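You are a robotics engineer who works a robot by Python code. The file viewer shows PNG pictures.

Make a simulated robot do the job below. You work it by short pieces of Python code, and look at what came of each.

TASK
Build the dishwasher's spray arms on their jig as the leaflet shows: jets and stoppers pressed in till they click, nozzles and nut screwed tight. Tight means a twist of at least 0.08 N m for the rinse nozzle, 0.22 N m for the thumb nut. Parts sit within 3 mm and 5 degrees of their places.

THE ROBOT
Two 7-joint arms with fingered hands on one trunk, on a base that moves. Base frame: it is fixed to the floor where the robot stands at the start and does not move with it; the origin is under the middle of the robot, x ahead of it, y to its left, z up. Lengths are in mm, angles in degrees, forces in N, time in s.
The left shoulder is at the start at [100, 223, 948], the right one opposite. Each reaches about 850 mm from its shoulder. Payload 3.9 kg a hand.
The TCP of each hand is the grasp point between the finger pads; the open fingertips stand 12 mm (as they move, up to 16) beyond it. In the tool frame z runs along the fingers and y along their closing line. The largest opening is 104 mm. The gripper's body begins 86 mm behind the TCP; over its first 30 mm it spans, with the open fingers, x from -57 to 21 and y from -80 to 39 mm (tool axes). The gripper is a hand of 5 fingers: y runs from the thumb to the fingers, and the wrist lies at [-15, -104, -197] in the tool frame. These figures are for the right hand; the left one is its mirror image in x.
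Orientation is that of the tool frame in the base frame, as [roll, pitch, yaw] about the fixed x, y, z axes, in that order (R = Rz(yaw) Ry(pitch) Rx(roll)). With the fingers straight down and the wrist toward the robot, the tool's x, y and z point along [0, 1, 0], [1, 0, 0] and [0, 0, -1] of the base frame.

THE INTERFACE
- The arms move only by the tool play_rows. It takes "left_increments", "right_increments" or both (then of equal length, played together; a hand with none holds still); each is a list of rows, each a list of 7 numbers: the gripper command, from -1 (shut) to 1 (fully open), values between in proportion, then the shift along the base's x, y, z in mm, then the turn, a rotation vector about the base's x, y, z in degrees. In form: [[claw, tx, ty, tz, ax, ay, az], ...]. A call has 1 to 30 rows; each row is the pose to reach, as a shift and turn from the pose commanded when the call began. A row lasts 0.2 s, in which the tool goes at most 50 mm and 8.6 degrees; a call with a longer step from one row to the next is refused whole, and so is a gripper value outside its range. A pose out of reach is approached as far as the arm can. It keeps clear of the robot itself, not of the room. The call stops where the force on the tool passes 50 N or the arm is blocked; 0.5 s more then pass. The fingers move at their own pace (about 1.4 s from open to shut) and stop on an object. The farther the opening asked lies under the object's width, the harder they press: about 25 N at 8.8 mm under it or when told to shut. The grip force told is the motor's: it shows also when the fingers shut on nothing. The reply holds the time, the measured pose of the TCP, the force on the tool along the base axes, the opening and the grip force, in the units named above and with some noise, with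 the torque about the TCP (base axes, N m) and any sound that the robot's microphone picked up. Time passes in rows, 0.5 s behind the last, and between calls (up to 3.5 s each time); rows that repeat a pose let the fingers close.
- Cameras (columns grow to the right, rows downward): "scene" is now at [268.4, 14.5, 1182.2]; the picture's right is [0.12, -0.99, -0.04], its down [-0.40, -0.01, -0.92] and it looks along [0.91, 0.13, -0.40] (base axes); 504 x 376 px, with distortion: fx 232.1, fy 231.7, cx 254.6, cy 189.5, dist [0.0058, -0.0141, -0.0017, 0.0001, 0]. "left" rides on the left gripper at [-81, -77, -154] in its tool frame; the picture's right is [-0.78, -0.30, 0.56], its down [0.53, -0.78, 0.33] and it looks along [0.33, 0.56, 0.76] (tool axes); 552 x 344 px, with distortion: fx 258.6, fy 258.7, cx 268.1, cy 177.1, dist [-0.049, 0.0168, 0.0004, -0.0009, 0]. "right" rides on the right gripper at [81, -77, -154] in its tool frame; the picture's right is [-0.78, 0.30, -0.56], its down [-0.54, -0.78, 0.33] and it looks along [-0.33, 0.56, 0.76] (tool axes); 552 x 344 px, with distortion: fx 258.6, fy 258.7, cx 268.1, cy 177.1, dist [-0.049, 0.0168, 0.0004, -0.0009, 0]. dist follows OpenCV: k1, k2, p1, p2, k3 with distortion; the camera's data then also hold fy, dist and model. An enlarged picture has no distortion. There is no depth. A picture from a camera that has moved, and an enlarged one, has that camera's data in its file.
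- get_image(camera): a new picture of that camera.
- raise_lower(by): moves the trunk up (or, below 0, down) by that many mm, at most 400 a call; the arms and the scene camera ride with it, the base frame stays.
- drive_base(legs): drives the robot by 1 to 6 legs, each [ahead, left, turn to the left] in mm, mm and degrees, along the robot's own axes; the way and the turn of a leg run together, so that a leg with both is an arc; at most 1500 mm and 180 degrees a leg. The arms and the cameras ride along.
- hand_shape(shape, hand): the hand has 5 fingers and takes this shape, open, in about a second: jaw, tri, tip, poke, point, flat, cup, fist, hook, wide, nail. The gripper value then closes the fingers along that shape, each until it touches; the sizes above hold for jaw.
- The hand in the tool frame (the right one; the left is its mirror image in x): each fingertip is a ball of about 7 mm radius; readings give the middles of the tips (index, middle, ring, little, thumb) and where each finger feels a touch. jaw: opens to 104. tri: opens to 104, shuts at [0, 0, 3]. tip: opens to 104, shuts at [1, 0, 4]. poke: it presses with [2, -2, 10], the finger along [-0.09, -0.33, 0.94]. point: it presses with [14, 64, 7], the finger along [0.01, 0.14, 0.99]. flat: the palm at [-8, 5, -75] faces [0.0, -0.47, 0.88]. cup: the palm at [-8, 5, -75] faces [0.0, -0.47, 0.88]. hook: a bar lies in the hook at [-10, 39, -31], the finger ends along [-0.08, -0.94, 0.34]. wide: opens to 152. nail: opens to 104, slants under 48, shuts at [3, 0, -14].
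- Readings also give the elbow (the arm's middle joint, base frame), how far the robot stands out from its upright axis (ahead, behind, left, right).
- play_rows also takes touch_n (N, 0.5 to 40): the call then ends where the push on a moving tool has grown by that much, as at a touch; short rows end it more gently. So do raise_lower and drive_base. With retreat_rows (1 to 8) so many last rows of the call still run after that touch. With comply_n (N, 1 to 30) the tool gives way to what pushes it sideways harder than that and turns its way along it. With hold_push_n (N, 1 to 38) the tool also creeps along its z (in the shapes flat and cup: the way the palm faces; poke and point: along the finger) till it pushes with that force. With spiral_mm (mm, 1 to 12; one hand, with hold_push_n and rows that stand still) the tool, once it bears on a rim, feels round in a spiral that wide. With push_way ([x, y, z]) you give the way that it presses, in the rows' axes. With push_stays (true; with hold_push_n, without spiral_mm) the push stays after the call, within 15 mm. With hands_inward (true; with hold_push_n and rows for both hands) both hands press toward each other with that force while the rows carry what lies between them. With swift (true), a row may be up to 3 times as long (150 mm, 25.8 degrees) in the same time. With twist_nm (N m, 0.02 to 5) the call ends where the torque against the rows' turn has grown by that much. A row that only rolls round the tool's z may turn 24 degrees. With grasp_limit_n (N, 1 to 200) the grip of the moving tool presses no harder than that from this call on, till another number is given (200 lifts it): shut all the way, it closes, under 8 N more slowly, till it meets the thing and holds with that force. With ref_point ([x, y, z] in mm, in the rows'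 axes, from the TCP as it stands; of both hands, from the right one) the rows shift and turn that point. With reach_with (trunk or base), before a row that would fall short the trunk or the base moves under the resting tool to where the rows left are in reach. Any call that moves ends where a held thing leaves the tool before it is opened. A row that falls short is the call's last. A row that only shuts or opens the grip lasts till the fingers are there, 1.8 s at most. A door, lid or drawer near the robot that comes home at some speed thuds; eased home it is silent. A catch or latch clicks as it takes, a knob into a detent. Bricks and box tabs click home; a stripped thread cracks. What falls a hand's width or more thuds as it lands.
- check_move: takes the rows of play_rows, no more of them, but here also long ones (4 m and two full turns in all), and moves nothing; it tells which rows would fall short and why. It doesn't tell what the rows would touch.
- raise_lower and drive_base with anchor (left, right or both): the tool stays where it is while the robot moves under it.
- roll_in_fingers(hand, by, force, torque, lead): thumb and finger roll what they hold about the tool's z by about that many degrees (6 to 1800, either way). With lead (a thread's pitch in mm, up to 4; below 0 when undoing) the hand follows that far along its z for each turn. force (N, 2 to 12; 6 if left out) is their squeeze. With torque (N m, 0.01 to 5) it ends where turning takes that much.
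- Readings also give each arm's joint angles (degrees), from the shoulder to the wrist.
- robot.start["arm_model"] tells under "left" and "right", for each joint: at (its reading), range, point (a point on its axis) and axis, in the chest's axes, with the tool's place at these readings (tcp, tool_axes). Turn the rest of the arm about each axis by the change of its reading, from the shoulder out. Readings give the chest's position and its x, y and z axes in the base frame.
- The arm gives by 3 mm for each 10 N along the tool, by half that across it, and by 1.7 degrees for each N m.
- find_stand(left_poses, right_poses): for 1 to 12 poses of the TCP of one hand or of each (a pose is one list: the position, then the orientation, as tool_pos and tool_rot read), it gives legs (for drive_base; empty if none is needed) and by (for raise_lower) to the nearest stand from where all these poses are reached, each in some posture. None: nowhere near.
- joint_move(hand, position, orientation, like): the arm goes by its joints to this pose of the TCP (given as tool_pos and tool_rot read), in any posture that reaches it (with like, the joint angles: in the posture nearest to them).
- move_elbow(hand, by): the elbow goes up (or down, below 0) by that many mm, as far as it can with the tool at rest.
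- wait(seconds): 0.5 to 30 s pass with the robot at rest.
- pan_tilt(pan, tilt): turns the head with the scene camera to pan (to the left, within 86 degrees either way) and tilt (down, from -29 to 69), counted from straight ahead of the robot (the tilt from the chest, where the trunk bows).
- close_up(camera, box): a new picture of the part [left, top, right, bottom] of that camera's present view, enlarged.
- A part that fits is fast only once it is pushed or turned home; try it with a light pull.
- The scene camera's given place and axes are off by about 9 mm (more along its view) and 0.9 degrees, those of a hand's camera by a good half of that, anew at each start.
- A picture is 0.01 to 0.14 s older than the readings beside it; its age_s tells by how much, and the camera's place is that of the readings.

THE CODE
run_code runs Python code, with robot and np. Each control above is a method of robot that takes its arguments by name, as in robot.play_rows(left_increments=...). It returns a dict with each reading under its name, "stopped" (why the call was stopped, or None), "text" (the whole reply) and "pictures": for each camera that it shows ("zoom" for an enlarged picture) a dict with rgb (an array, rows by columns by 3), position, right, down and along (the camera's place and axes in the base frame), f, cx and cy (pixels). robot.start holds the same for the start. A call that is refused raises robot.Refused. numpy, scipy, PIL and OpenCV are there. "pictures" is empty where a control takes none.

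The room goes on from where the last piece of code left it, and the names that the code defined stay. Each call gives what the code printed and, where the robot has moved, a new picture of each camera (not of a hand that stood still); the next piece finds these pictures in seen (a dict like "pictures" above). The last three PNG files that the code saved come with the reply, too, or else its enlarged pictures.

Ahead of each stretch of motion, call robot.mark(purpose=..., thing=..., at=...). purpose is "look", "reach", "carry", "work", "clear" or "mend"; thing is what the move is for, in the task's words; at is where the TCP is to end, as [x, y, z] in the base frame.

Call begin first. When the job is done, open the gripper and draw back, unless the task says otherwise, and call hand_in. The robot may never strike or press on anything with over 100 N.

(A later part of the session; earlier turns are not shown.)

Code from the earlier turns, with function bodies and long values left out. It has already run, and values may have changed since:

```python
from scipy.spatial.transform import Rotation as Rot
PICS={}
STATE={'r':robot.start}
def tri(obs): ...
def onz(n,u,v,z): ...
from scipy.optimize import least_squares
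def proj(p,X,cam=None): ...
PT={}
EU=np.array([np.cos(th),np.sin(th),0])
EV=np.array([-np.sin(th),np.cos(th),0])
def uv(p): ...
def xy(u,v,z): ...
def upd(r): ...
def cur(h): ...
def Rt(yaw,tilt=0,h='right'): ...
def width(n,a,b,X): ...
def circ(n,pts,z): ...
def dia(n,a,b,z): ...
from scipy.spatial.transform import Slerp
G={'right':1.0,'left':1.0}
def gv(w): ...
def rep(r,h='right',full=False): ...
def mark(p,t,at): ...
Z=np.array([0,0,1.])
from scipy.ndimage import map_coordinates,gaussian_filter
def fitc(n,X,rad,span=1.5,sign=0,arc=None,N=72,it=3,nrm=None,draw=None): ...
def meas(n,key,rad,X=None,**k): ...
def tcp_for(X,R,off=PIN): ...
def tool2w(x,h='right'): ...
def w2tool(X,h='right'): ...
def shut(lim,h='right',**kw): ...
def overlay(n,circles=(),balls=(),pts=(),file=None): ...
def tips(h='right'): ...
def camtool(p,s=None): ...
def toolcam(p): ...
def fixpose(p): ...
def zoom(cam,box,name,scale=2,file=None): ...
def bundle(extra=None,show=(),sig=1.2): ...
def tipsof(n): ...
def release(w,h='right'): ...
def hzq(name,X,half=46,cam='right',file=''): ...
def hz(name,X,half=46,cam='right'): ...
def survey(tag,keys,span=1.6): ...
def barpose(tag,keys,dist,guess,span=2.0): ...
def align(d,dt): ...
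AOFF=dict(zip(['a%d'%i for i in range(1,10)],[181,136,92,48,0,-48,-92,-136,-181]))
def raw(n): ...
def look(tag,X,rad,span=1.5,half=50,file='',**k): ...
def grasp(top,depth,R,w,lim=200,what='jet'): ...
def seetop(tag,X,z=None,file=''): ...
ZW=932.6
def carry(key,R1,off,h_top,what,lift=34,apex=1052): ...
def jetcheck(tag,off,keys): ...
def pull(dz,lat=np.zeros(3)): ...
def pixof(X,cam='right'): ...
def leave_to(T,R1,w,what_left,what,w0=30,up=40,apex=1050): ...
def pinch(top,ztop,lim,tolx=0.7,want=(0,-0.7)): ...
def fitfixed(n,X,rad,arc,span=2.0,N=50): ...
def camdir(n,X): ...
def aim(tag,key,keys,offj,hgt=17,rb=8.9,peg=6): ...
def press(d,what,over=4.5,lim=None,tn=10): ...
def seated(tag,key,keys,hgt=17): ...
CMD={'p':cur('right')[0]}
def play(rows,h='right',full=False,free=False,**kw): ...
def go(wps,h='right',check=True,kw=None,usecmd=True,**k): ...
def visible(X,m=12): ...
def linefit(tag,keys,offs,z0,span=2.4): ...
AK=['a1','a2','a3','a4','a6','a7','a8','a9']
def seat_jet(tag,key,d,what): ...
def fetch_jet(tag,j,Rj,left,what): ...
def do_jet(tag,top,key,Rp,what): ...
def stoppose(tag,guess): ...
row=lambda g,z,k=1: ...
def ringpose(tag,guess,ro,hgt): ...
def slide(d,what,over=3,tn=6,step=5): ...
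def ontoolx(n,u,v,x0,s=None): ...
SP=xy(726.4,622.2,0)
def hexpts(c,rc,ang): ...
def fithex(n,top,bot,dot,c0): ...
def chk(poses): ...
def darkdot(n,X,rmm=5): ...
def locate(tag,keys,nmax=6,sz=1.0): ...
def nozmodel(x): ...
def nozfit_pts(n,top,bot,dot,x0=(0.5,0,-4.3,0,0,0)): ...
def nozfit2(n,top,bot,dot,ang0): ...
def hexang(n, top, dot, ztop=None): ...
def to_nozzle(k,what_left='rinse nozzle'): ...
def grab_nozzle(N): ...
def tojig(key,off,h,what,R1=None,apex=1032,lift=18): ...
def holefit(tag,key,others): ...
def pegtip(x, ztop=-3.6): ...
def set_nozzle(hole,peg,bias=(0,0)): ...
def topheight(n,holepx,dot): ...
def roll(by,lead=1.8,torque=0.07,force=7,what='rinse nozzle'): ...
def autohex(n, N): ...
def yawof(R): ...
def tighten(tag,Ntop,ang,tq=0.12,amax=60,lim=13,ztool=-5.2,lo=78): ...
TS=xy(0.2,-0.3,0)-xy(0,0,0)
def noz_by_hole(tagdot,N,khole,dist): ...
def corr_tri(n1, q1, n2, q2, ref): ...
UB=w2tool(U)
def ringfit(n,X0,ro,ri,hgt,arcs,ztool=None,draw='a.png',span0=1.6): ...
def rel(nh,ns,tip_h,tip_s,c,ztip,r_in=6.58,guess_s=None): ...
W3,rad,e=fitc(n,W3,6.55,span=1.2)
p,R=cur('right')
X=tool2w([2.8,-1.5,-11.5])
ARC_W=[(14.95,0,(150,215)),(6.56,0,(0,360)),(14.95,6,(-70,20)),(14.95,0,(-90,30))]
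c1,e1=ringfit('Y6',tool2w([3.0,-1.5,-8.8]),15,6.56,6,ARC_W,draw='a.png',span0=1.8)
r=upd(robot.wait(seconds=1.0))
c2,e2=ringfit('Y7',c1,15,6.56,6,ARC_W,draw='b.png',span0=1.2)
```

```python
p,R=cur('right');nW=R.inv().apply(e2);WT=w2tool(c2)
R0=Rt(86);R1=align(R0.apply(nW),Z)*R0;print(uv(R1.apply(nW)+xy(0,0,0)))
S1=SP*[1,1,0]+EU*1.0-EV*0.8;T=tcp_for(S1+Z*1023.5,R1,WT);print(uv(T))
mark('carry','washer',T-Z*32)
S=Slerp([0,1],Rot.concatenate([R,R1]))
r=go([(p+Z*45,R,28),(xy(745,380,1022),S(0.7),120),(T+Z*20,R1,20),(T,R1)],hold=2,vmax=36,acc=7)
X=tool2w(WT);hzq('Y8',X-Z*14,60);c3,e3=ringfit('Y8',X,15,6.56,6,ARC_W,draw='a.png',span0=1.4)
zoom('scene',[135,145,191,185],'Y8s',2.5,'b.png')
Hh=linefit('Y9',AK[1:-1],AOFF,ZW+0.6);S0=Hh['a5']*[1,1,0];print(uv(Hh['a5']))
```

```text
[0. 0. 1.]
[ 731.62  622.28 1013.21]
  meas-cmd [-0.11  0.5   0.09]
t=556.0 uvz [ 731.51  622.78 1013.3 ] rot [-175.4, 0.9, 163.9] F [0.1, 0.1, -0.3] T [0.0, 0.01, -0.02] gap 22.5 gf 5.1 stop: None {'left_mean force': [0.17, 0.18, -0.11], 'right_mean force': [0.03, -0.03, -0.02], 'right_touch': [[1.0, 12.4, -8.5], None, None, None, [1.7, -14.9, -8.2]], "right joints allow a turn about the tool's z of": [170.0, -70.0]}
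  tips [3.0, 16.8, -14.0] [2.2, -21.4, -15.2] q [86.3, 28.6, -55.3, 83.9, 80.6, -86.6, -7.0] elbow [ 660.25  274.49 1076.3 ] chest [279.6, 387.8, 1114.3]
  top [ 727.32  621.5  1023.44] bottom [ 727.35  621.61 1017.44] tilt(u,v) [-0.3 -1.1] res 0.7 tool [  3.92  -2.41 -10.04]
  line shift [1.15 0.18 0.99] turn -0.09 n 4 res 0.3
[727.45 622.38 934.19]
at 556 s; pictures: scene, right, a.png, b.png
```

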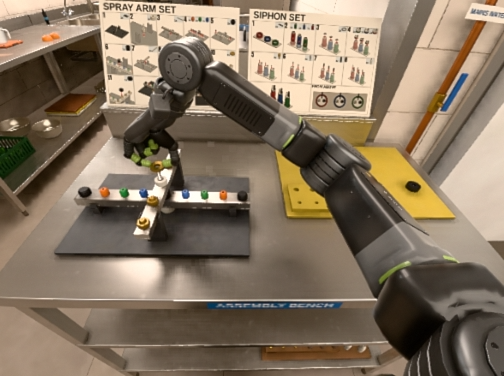

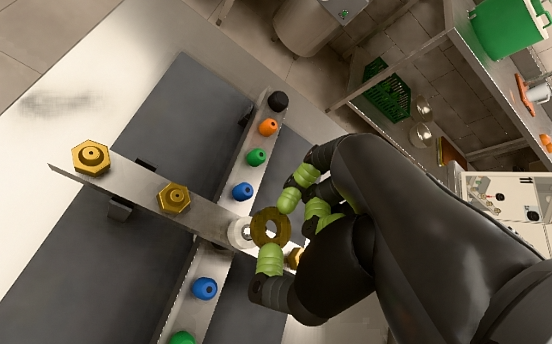

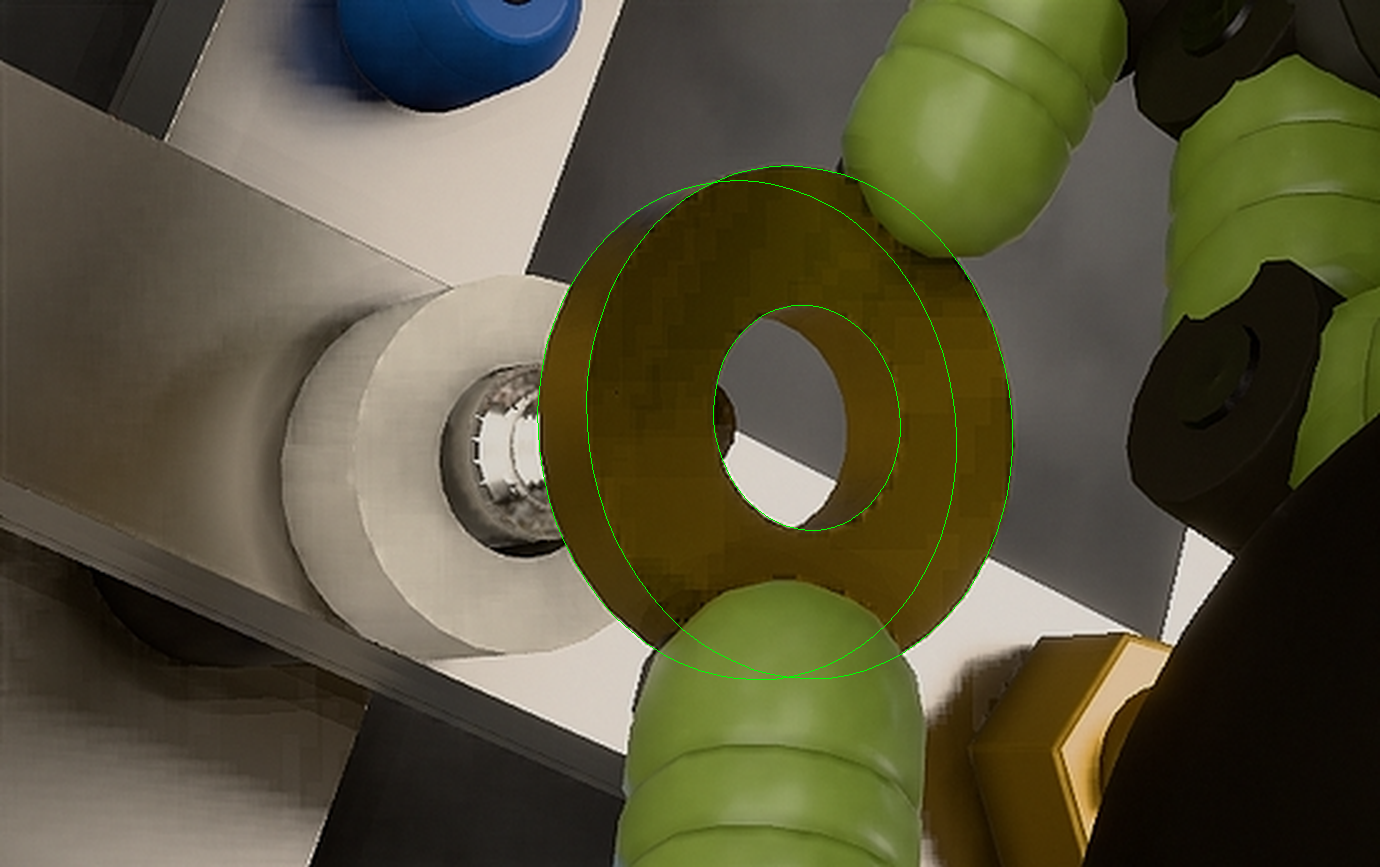

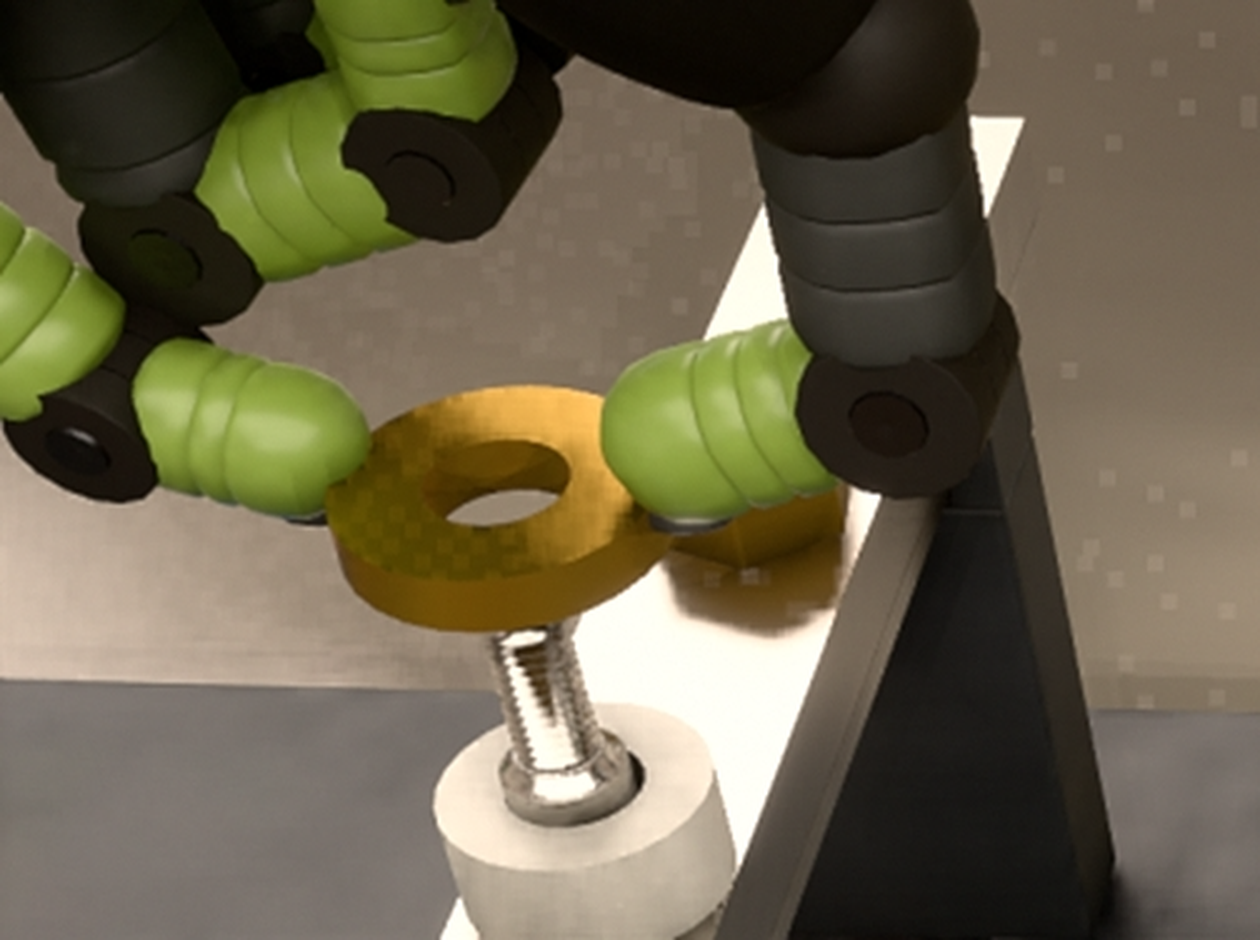

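```python
p,R=cur('right');dl=EU*0.1+EV*0.9;mark('carry','washer',p+dl-Z*31)
r=play([[-1,*map(float,dl*(0.7 if i==0 else 1)-Z*z),0,0,0] for i,z in enumerate((1.5,5,10,15,20,23.5,25,25))],full=True,touch_n=3)
X=tool2w(w2tool(X) if False else [3.92,-2.41,-10.04]);hzq('Z1',X,46);c4,e4=ringfit('Z1',X,15,6.56,6,[(14.95,0,(150,215)),(6.56,0,(-100,120)),(14.95,6,(-70,20)),(14.95,0,(-90,30))],draw='a.png',span0=1.2)
zoom('scene',[140,160,182,188],'Z1s',2.5,'b.png')
Hh=linefit('Z2',AK[1:-1],AOFF,ZW+0.6);S0=Hh['a5']*[1,1,0];print(uv(Hh['a5']))
```

```text
meas-cmd [-0.69 -0.05  0.74]
t=558.1 uvz [730.97 623.38 989.  ] rot [-175.4, 0.9, 163.9] F [-0.3, 0.0, -0.3] T [-0.01, 0.0, 0.01] gap 22.5 gf 4.8 stop: None {'right_touch': [[0.4, 12.1, -9.4], None, None, None, [1.7, -15.4, -7.9]], "right joints allow a turn about the tool's z of": [170.0, -70.0]}
  tips [3.0, 16.8, -14.0] [2.2, -21.4, -15.2] q [83.5, 29.2, -55.8, 85.3, 79.1, -84.4, -7.2] elbow [ 661.46  269.64 1062.9 ] chest [279.6, 388.0, 1114.3]
  top [726.89 622.18 999.07] bottom [726.96 622.22 993.07] tilt(u,v) [-0.7 -0.4] res 0.54 tool [ 3.82 -2.32 -9.97]
  line shift [ 1.31 -0.21  1.34] turn -0.09 n 4 res 0.3
[727.61 621.99 934.54]
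at 558 s; pictures: scene, right, a.png, b.png
```

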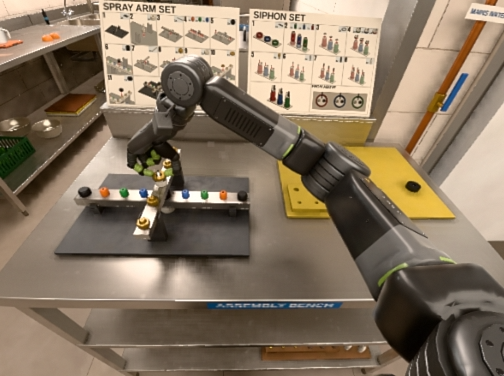

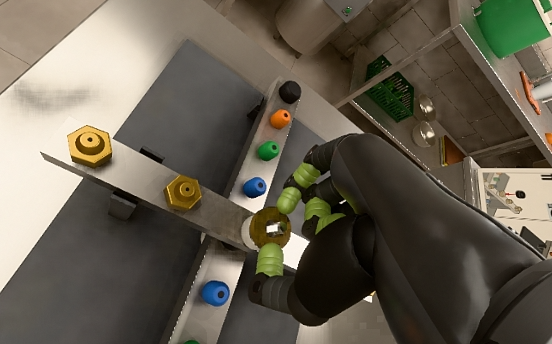

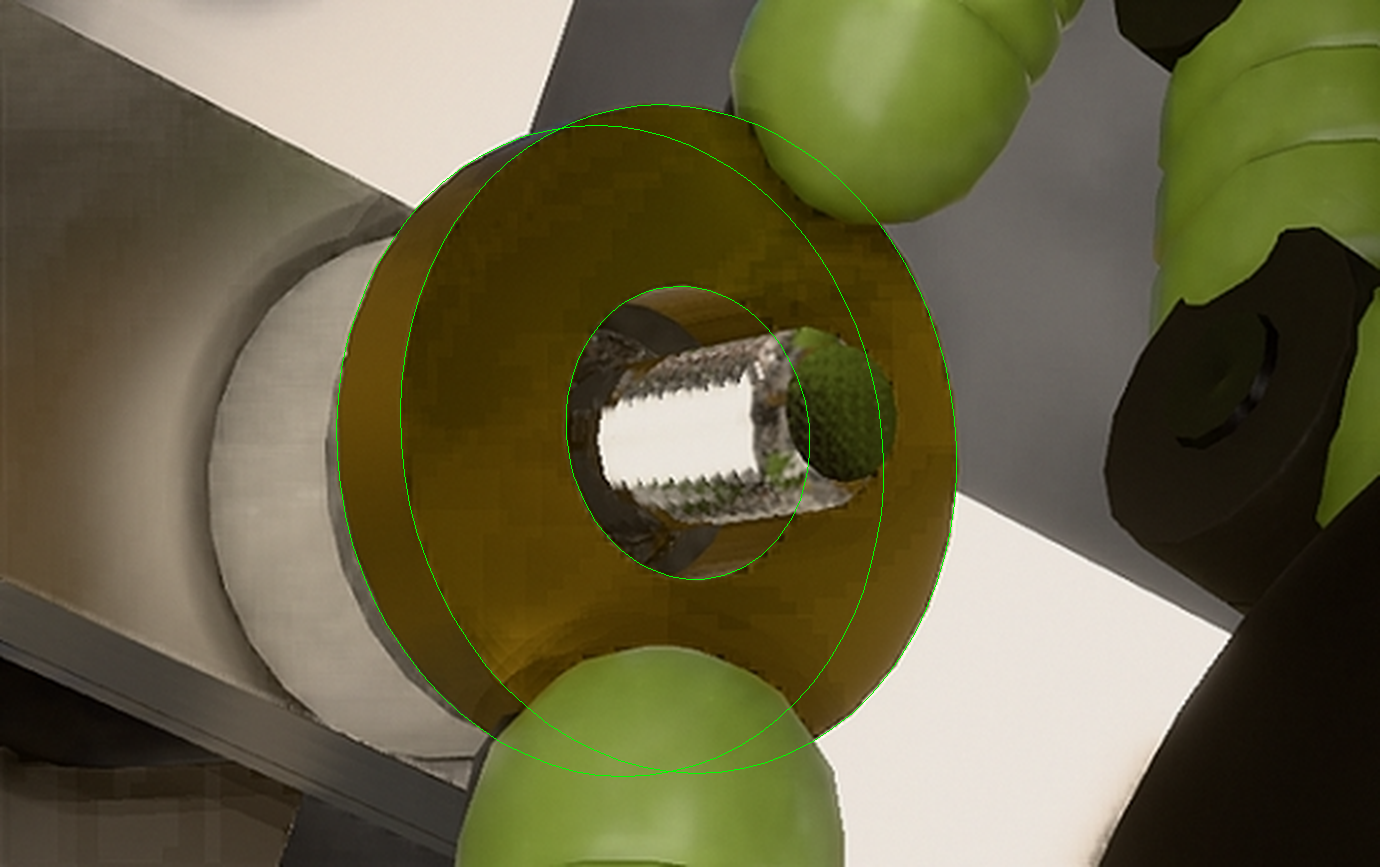

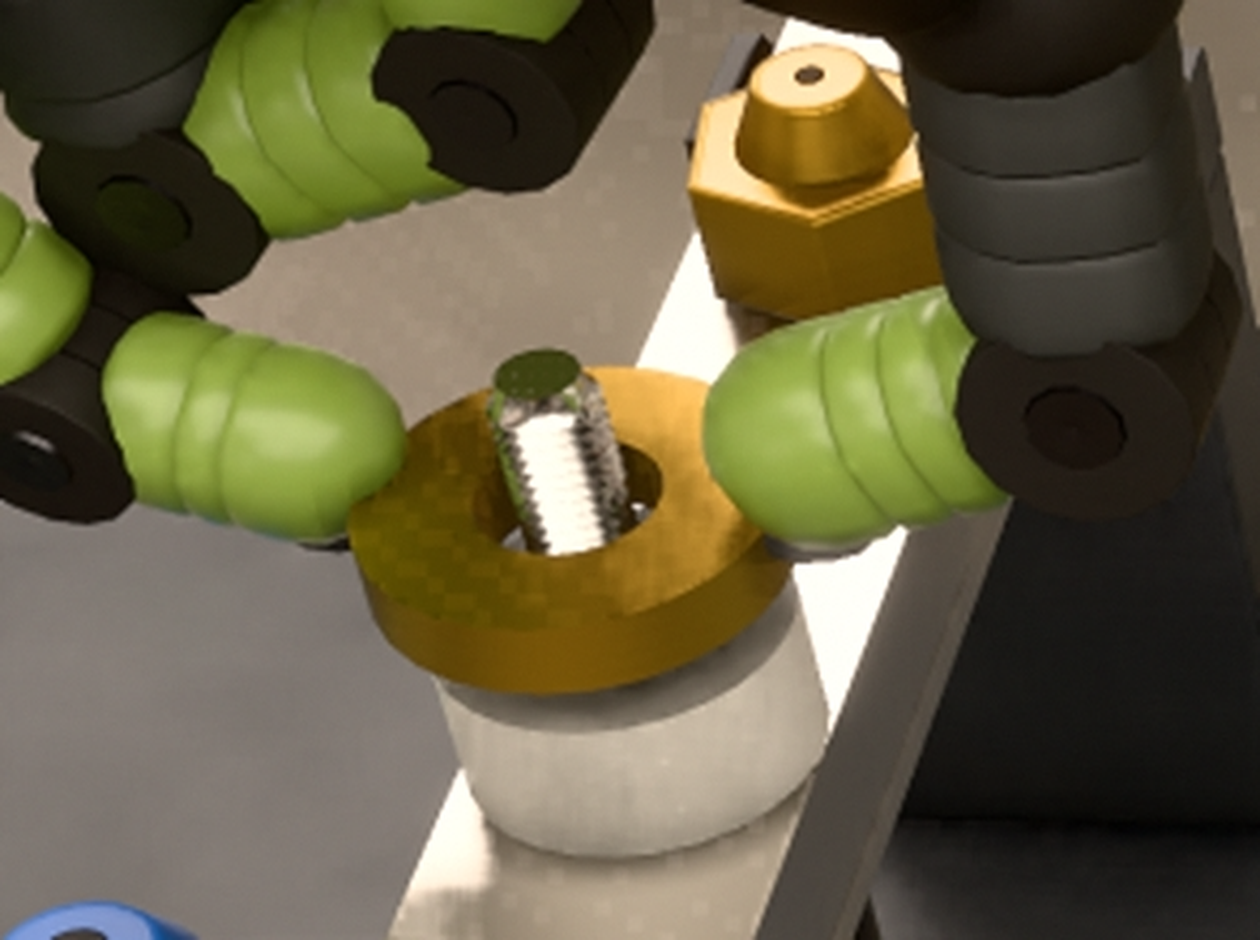

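```python
tip=onz('Z1',841,412,1010.2);print(uv(tip))
ns='Z1s';dq=proj(ns,tip)-np.array([538,374.]);g=onz(ns,568,500,c4[2])
Y,e=fitfixed(ns,g,6.56,(150,330),span=1.0);Y2,e2_=fitfixed(ns,g,14.95,(130,260),span=1.0);print(proj(ns,Y),proj(ns,Y2),e,e2_)
for YY in (Y,Y2):
    X,er=tri([('Z1',*proj('Z1',c4)),(ns,*(proj(ns,YY)+dq))]);print(uv(X-tip),er,w2tool(X))
overlay(ns,circles=[(Y,6.56,'lime'),(Y,14.95,'lime')],file='b.png')
```

```text
[ 727.43  622.13 1010.2 ]
[567.31 496.43] [569.19 496.97] 0.07020186543101392 0.09862762121745039
[ -1.    -0.14 -10.34] [0.1, 0.1] [  4.26  -2.61 -10.75]
[ -0.93  -0.16 -10.46] [0.0, 0.0] [  4.19  -2.62 -10.64]
at 558 s; pictures: b.png
```

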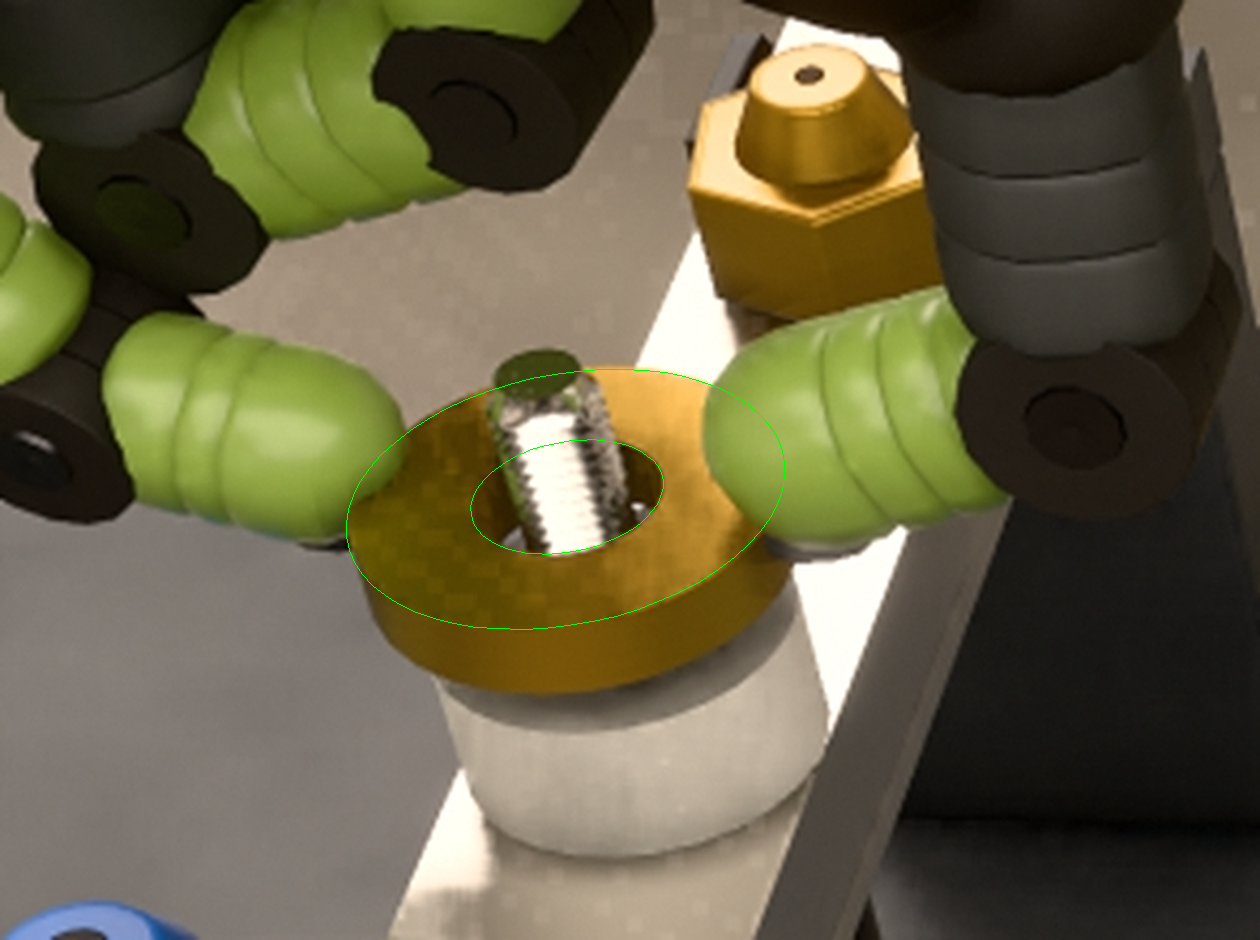

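```python
p,R=cur('right');dl=EU*0.85+EV*0.15;mark('carry','washer',p+dl-Z*7)
r=play([[-1,*map(float,dl*(0.8 if i==0 else 1)-Z*z),0,0,0] for i,z in enumerate((0.5,1.5,3,4.5,6,7.5,9,10))],full=True,touch_n=2.2)
hzq('Z3',tool2w([3.9,-2.4,-10]),46,file='a.png')
zoom('scene',[140,160,182,188],'Z3s',2.5,'b.png')
```

```text
meas-cmd [0. 0. 0.]
t=560.2 uvz [732.62 623.32 981.2 ] rot [-175.4, 0.9, 163.9] F [0.1, -1.4, 0.5] T [0.0, 0.01, 0.0] gap 22.4 gf 5.2 stop: stopped in row 8 (right hand): the force on the tool changed by as much as was asked; the commanded pose now lies on the row's line, as far along as the tool got {'right_touch': [[0.8, 13.1, -8.7], None, None, None, [1.0, -15.1, -8.3]], "right joints allow a turn about the tool's z of": [170.0, -80.0], 'stopped in row 8 (right hand)': "the force on the tool changed by as much as was asked; the commanded pose now lies on the row's line, as far along as the tool got"}
  tips [2.4, 16.9, -14.2] [2.2, -21.4, -15.2] q [82.9, 29.1, -56.0, 85.1, 78.7, -83.9, -7.5] elbow [ 659.47  270.86 1060.8 ] chest [279.5, 387.9, 1114.3]
at 560 s; pictures: scene, right, a.png, b.png
```

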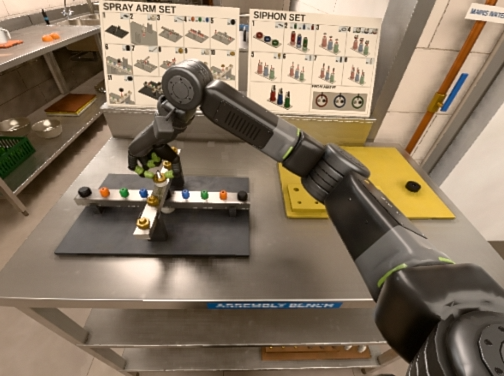

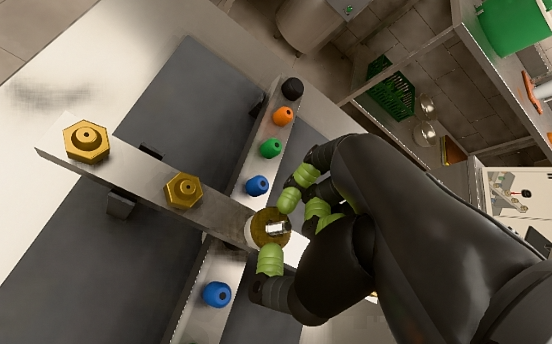

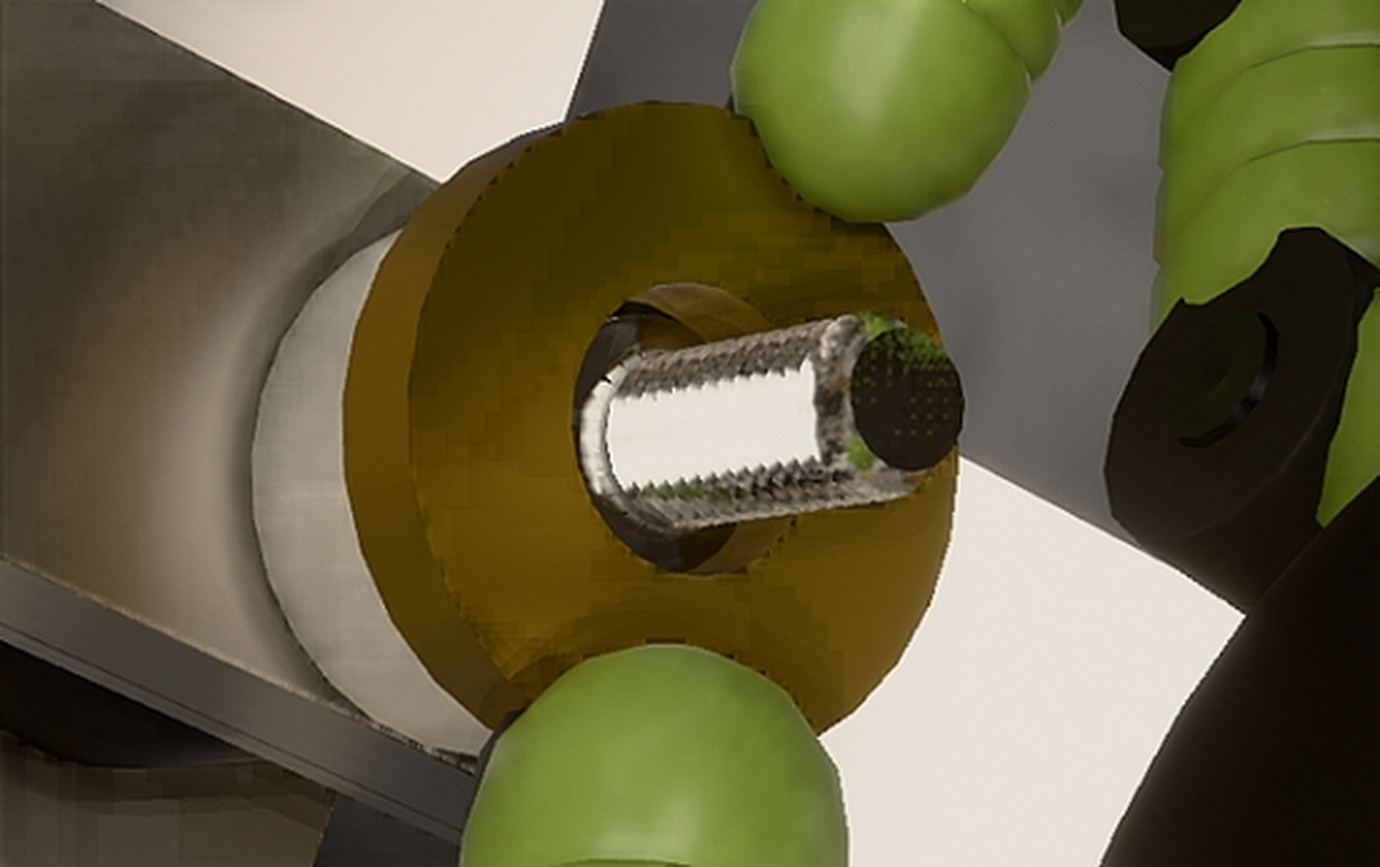

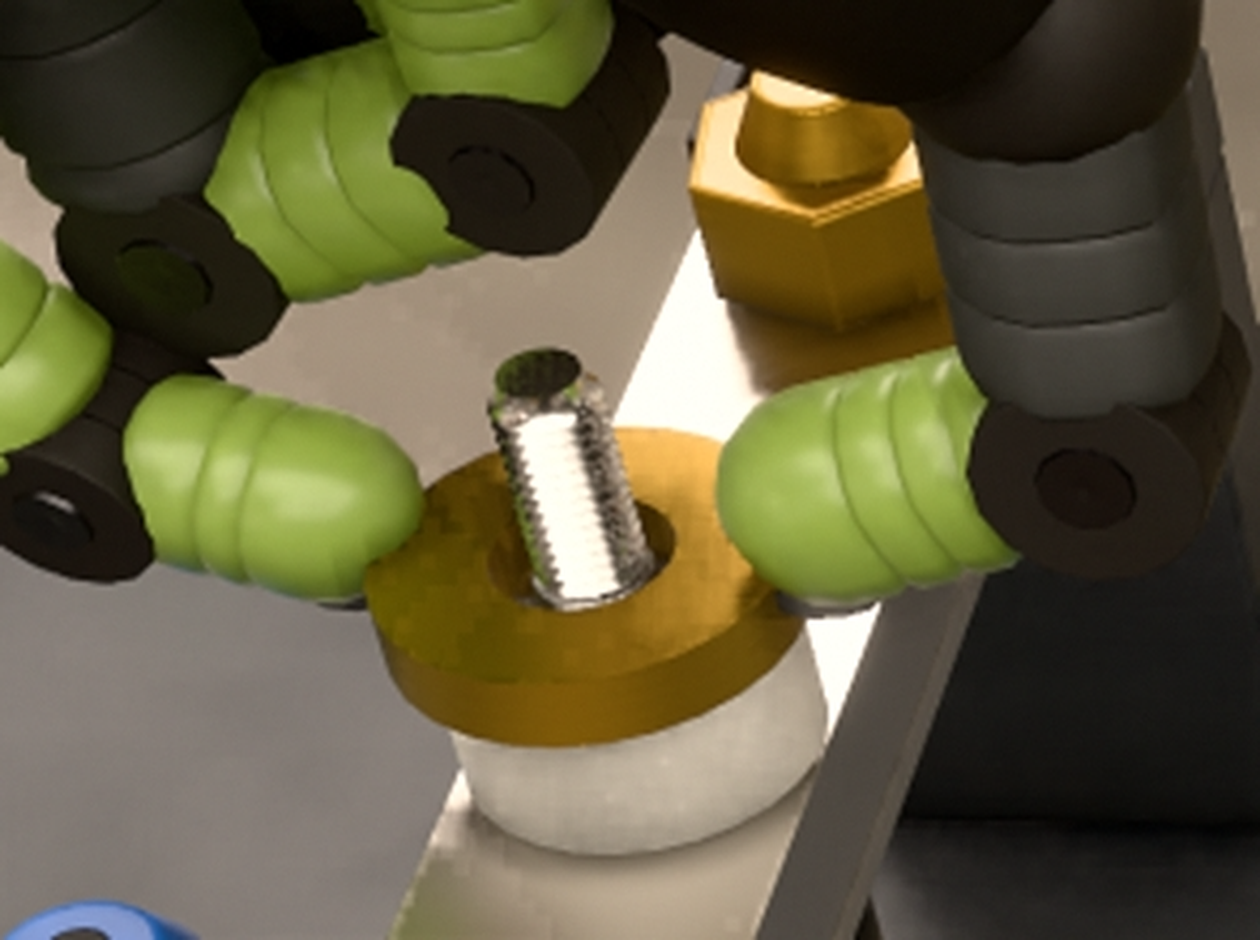

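```python
c5,e5=ringfit('Z3',tool2w([3.7,-2.2,-10.2]),15,6.56,6,[(14.95,0,(150,215)),(6.56,0,(-100,120)),(14.95,6,(-70,20)),(14.95,0,(-90,30))],draw='a.png',span0=1.2)
Hh=linefit('Z4',AK[1:-1],AOFF,ZW+0.6);print(uv(Hh['a5']))
tip=onz('Z3',906,399,Hh['a5'][2]+75.7);print(uv(tip))
ns='Z3s';dq=proj(ns,tip)-np.array([538,373.]);g=onz(ns,582,556,c5[2])
Y2,e2_=fitfixed(ns,g,14.95,(130,260),span=1.0)
X,er=tri([('Z3',*proj('Z3',c5)),(ns,*(proj(ns,Y2)+dq))]);print(uv(X-tip),er,w2tool(X))
# bush top on the same scale, from the picture taken when it was seated
tipb=onz('X10',970,330,1009);Ub,rad,e=fitc('X10',tool2w(UB)*0+onz('X10',745,405,985.5),6.58,span=1.0,arc=(camdir('X10',tipb)-100,camdir('X10',tipb)+100))
ns='X10s';dq=proj(ns,tipb)-np.array([568,513.]);Yb,e=fitfixed(ns,onz(ns,606,636,985.5),13,(140,230),span=1.2)
print('bush top - tip',uv(tri([('X10',*proj('X10',Ub)),(ns,*(proj(ns,Yb)+dq))])[0]-tipb))
```

```text
top [728.67 622.33 991.35] bottom [728.64 622.35 985.35] tilt(u,v) [ 0.3 -0.2] res 0.72 tool [  3.71  -2.11 -10.08]
  line shift [ 1.75 -0.98  0.36] turn -0.1 n 4 res 0.2
[728.05 621.22 933.56]
[ 727.69  621.27 1009.26]
[  0.32   0.64 -16.76] [0.0, 0.0] [  4.31  -2.66 -11.2 ]
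bush top - tip [ -0.59  -0.91 -21.82]
at 560 s; pictures: a.png
```

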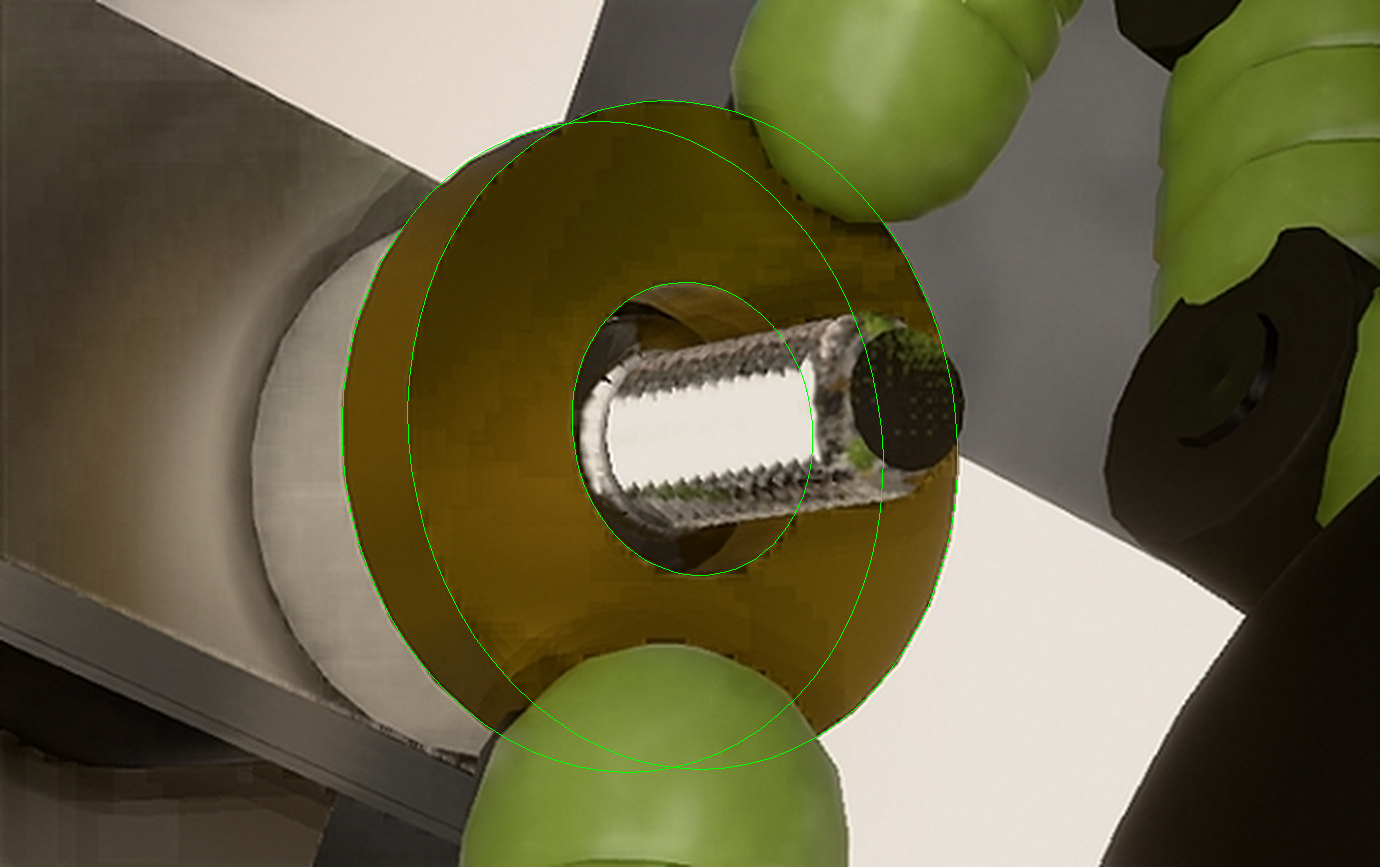

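```python
def polyang(n,C,rc,nsides):
    p=PICS[n];s=p['scale'];img=gaussian_filter(np.asarray(p['rgb'],float),(0.8,0.8,0));gy,gx=np.gradient(img.sum(2));best=[]
    for ang in np.arange(0,360/nsides,0.5):
        sc=0;a=np.radians(ang+360/nsides*np.arange(nsides));q=(proj(p,C+rc*(np.cos(a)[:,None]*EU+np.sin(a)[:,None]*EV))+0.5)/s-0.5
        for i in range(nsides):
            A,Bq=q[i],q[(i+1)%nsides];t=np.linspace(0.08,0.92,20)[:,None];P=A+(Bq-A)*t;nn=np.array([Bq[1]-A[1],A[0]-Bq[0]]);nn/=np.linalg.norm(nn)
            sc+=max(np.sqrt(np.abs(map_coordinates(gx,[P[:,1]+o*nn[1],P[:,0]+o*nn[0]],order=1)*nn[0]+map_coordinates(gy,[P[:,1]+o*nn[1],P[:,0]+o*nn[0]],order=1)*nn[1])).mean() for o in np.arange(-4,4.1,0.5))
        best.append((sc,ang))
    return max(best)[1]
def nutfit(n,top,bot,c0,fixz=True):
    def ring(c,rc,ang):
        a=np.radians(ang+30*np.arange(12));return c+rc*(np.cos(a)[:,None]*EU+np.sin(a)[:,None]*EV)
    def f(x):
        c=xy(x[0],x[1],c0[2]);T=proj(n,ring(c,x[2],x[3]));Bq=proj(n,ring(c-Z*x[4],x[2],x[3]));r=[[(x[4]-13)*0.1]]
        for q in top:r.append(T[np.argmin(np.linalg.norm(T-q,axis=1))]-q)
        for q in bot:r.append(Bq[np.argmin(np.linalg.norm(Bq-q,axis=1))]-q)
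        return np.concatenate(r)
    b=min((least_squares(f,[*uv(c0)[:2],19,a,13]) for a in (0,10,20)),key=lambda s:s.cost);print(n,b.x.round(2),np.abs(b.fun).max().round(1));return b.x
xn=nutfit('Y1n',[(700,152),(586,170),(506,262),(481,402),(514,553),(611,676)],[(398,300),(368,437),(403,584),(496,702)],PT['nut'])
xn2=nutfit('W1nut',[(750,479),(866,498),(968,610),(1030,786),(649,558),(592,732)],[(580,463),(481,538),(418,700)],PT['nut']+Z*0.6)
```

```text
Y1n [814.79 -55.61  18.94  26.98  12.48] 3.3
W1nut [816.24 -55.75  19.16  26.87  12.59] 3.9
at 560 s; pictures: none, as the robot has not moved
```

```python
p,R=cur('right');R1=Rt(42);NUT=xy(815.2,-55.5,906.7);T=tcp_for(NUT+TS,R1,[0,0,0]);T[2]=955.0
mark('clear','washer',p+Z*50);release(38);mark('reach','thumb nut',T*[1,1,0]+Z*904)
S=Slerp([0,1],Rot.concatenate([R,R1]))
wp=[(p*[1,1,0]+Z*1052,R,26),(xy(765,430,1046),S(0.4),120),(T+Z*40,R1,40),(T,R1)]
r=go(wp,g=1.0,gspan=(0.45,0.95),hold=1,acc=13)
r=upd(robot.hand_shape(shape='tip',hand='right'));G['right']=1.0;rep(r,full=True)
t=locate('A1',['hn4','hn3','hn2','hj3'],sz=2)
hzq('A1',NUT-Z*5,46,file='a.png')
zoom('scene',[135,155,191,195],'A1s',2.5,'b.png')
```

```text
meas-cmd [ 0.   0.  -0.3]
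t=561.8 uvz [732.62 623.32 980.9 ] rot [-175.4, 0.9, 163.9] F [0.4, -0.1, 0.0] T [-0.01, -0.02, 0.0] gap 37.7 gf 0.1 stop: None {'left_mean force': [-0.07, 0.0, -0.07], 'right_mean force': [0.07, -0.01, 0.43], "right joints allow a turn about the tool's z of": [170.0, -80.0]}
  meas-cmd [-1.38 -1.93  0.  ]
t=566.5 uvz [814.02 -57.73 955.  ] rot [-179.8, 0.0, 120.9] F [0.3, -0.5, 0.6] T [0.0, 0.01, 0.01] gap 103.8 gf 0.0 stop: None {"right joints allow a turn about the tool's z of": [200.0, -30.0]}
  tips [0.6, 59.0, 1.7] [0.1, -59.0, 1.9] q [64.4, 101.6, -61.4, 57.0, 127.8, -72.3, -61.6] elbow [ 457.02  -42.51 1143.4 ] chest [277.9, 385.4, 1114.4]
t=567.4 uvz [814.26 -57.88 954.7 ] rot [-179.8, -0.1, 120.4] F [-0.2, -0.4, -0.2] T [0.03, 0.01, 0.03] gap 103.8 gf 0.1 stop: None {}
  tips [0.6, 59.0, 1.7] [0.1, -59.0, 1.9] q [64.4, 101.8, -61.6, 57.2, 127.9, -71.9, -61.2] elbow [ 459.48  -44.04 1145.2 ] chest [278.0, 385.4, 1114.4]
  locate [ 0.37 -0.2  -0.3 ] ['hn4', 'hn3', 'hn2'] res 0.3
at 567 s; pictures: scene, right, a.png, b.png
```

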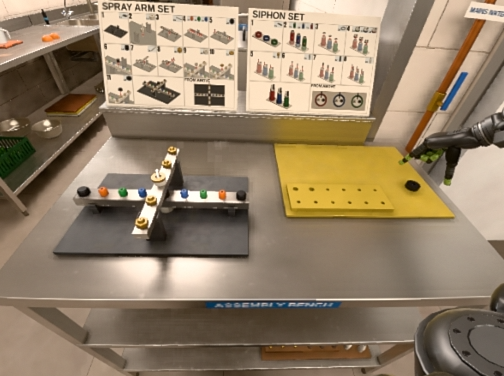

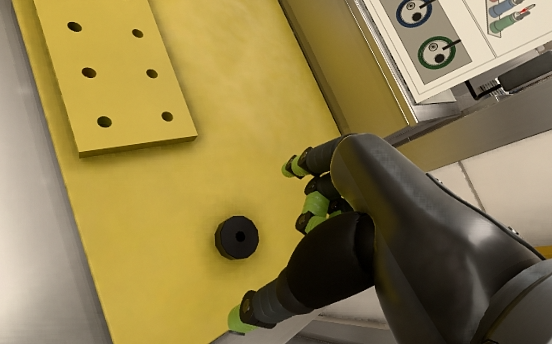

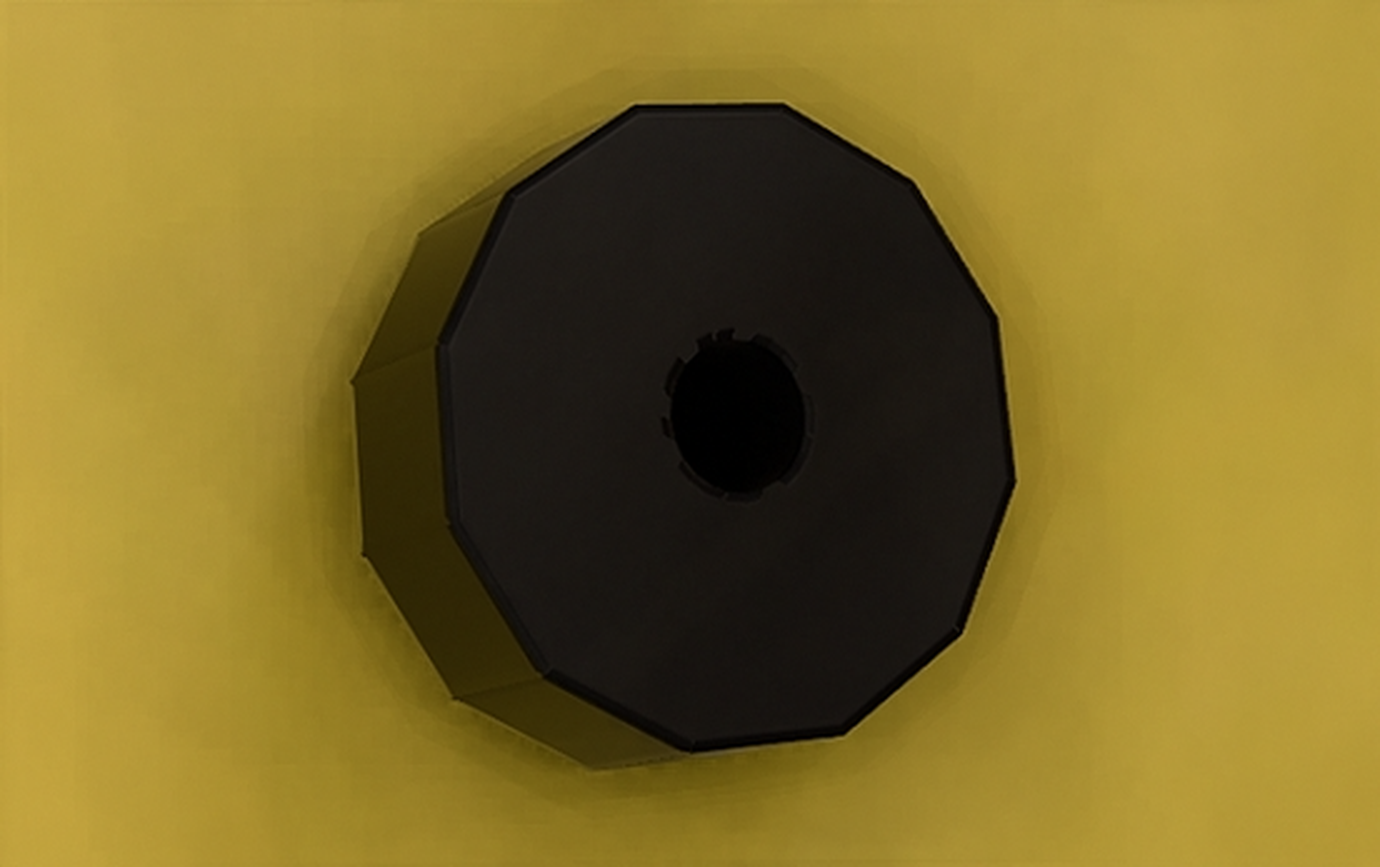

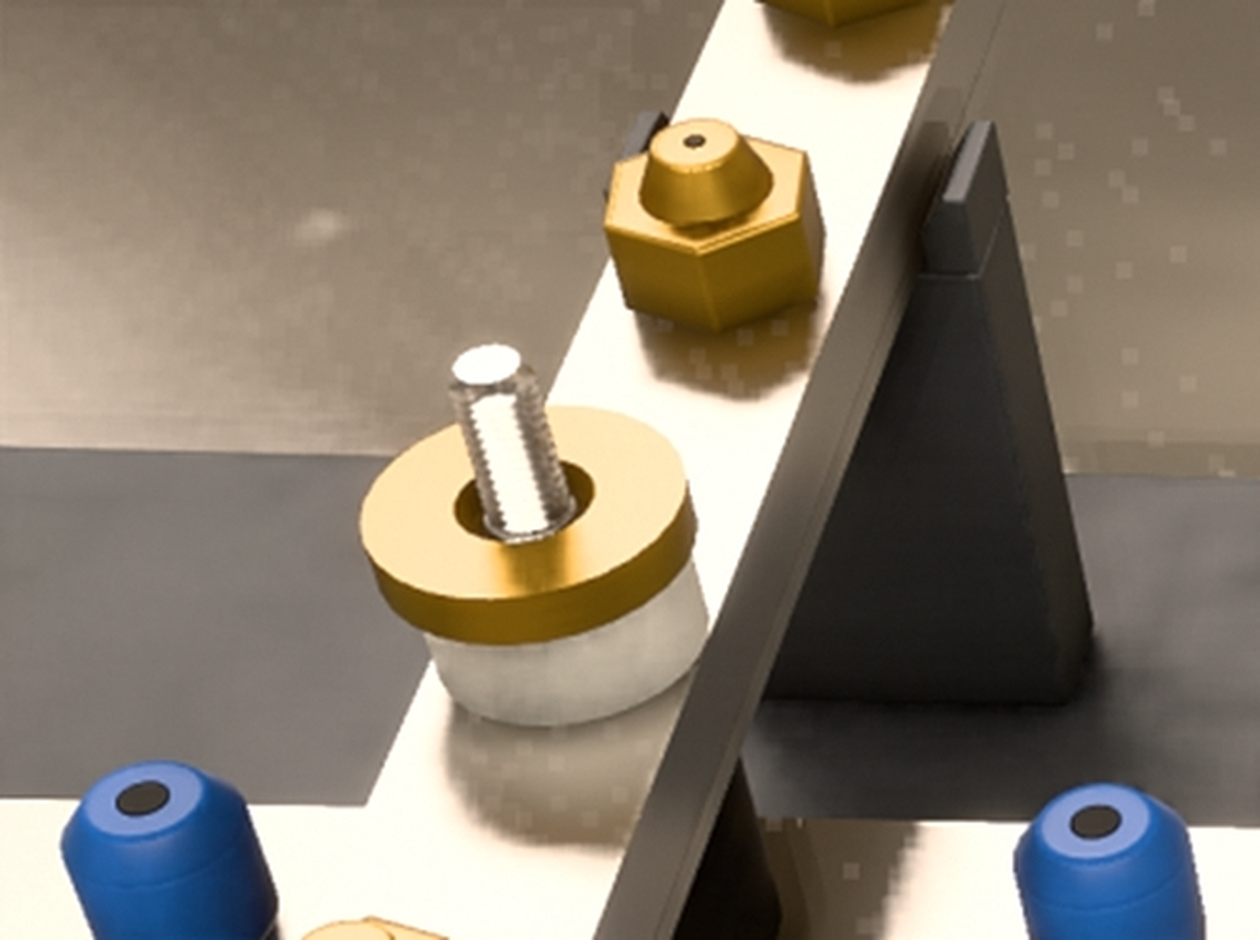

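```python
xn=nutfit('A1',[(634,103),(785,101),(915,181),(998,318),(1016,482),(963,632),(845,736),(691,752),(541,673),(447,523),(436,345),(507,192)],[(419,235),(352,381),(362,555),(453,698),(590,768)],NUT-Z*0.3)
NUT=xy(xn[0],xn[1],906.4)
p,R=cur('right');R1=Rt(xn[3]+15);T=tcp_for(NUT,R1,[0,-0.3,-2.2]);print(uv(T))
mark('reach','thumb nut',T);CMD['p']=p
r=go([(T,R1)],g=gv(48),gspan=(0,0.55),hold=2,vmax=12,acc=5)
t=locate('A2',['hn4','hn3','hn2','hj3'],sz=2)
hzq('A2',NUT-Z*5,60);overlay('A2',balls=tips(),circles=[(NUT,19,'lime'),(NUT,4.3,'lime')],file='a.png')
zoom('scene',[385,165,441,205],'A2s',2.5,'b.png')
```

```text
A1 [815.79 -55.49  19.03  26.88  12.78] 2.8
[816.01 -55.29 904.2 ]
  meas-cmd [0.76 2.52 0.  ]
t=569.7 uvz [816.77 -52.77 904.2 ] rot [179.8, 0.2, 120.4] F [1.1, 0.3, -0.3] T [0.0, 0.03, 0.03] gap 47.4 gf 0.0 stop: None {'left_mean force': [0.38, 0.07, -0.19], 'right_mean force': [-0.04, -0.07, 0.05], "right joints allow a turn about the tool's z of": [50.0, -30.0]}
  tips [0.2, 31.4, 4.2] [-0.1, -31.6, 3.2] q [64.4, 101.4, -72.1, 59.2, 135.4, -63.3, -66.1] elbow [ 460.26  -44.39 1139.7 ] chest [278.0, 385.4, 1114.4]
  locate [ 1.12  1.19 -0.29] ['hn4', 'hn3'] res 0.2
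at 570 s; pictures: scene, right, a.png, b.png
```

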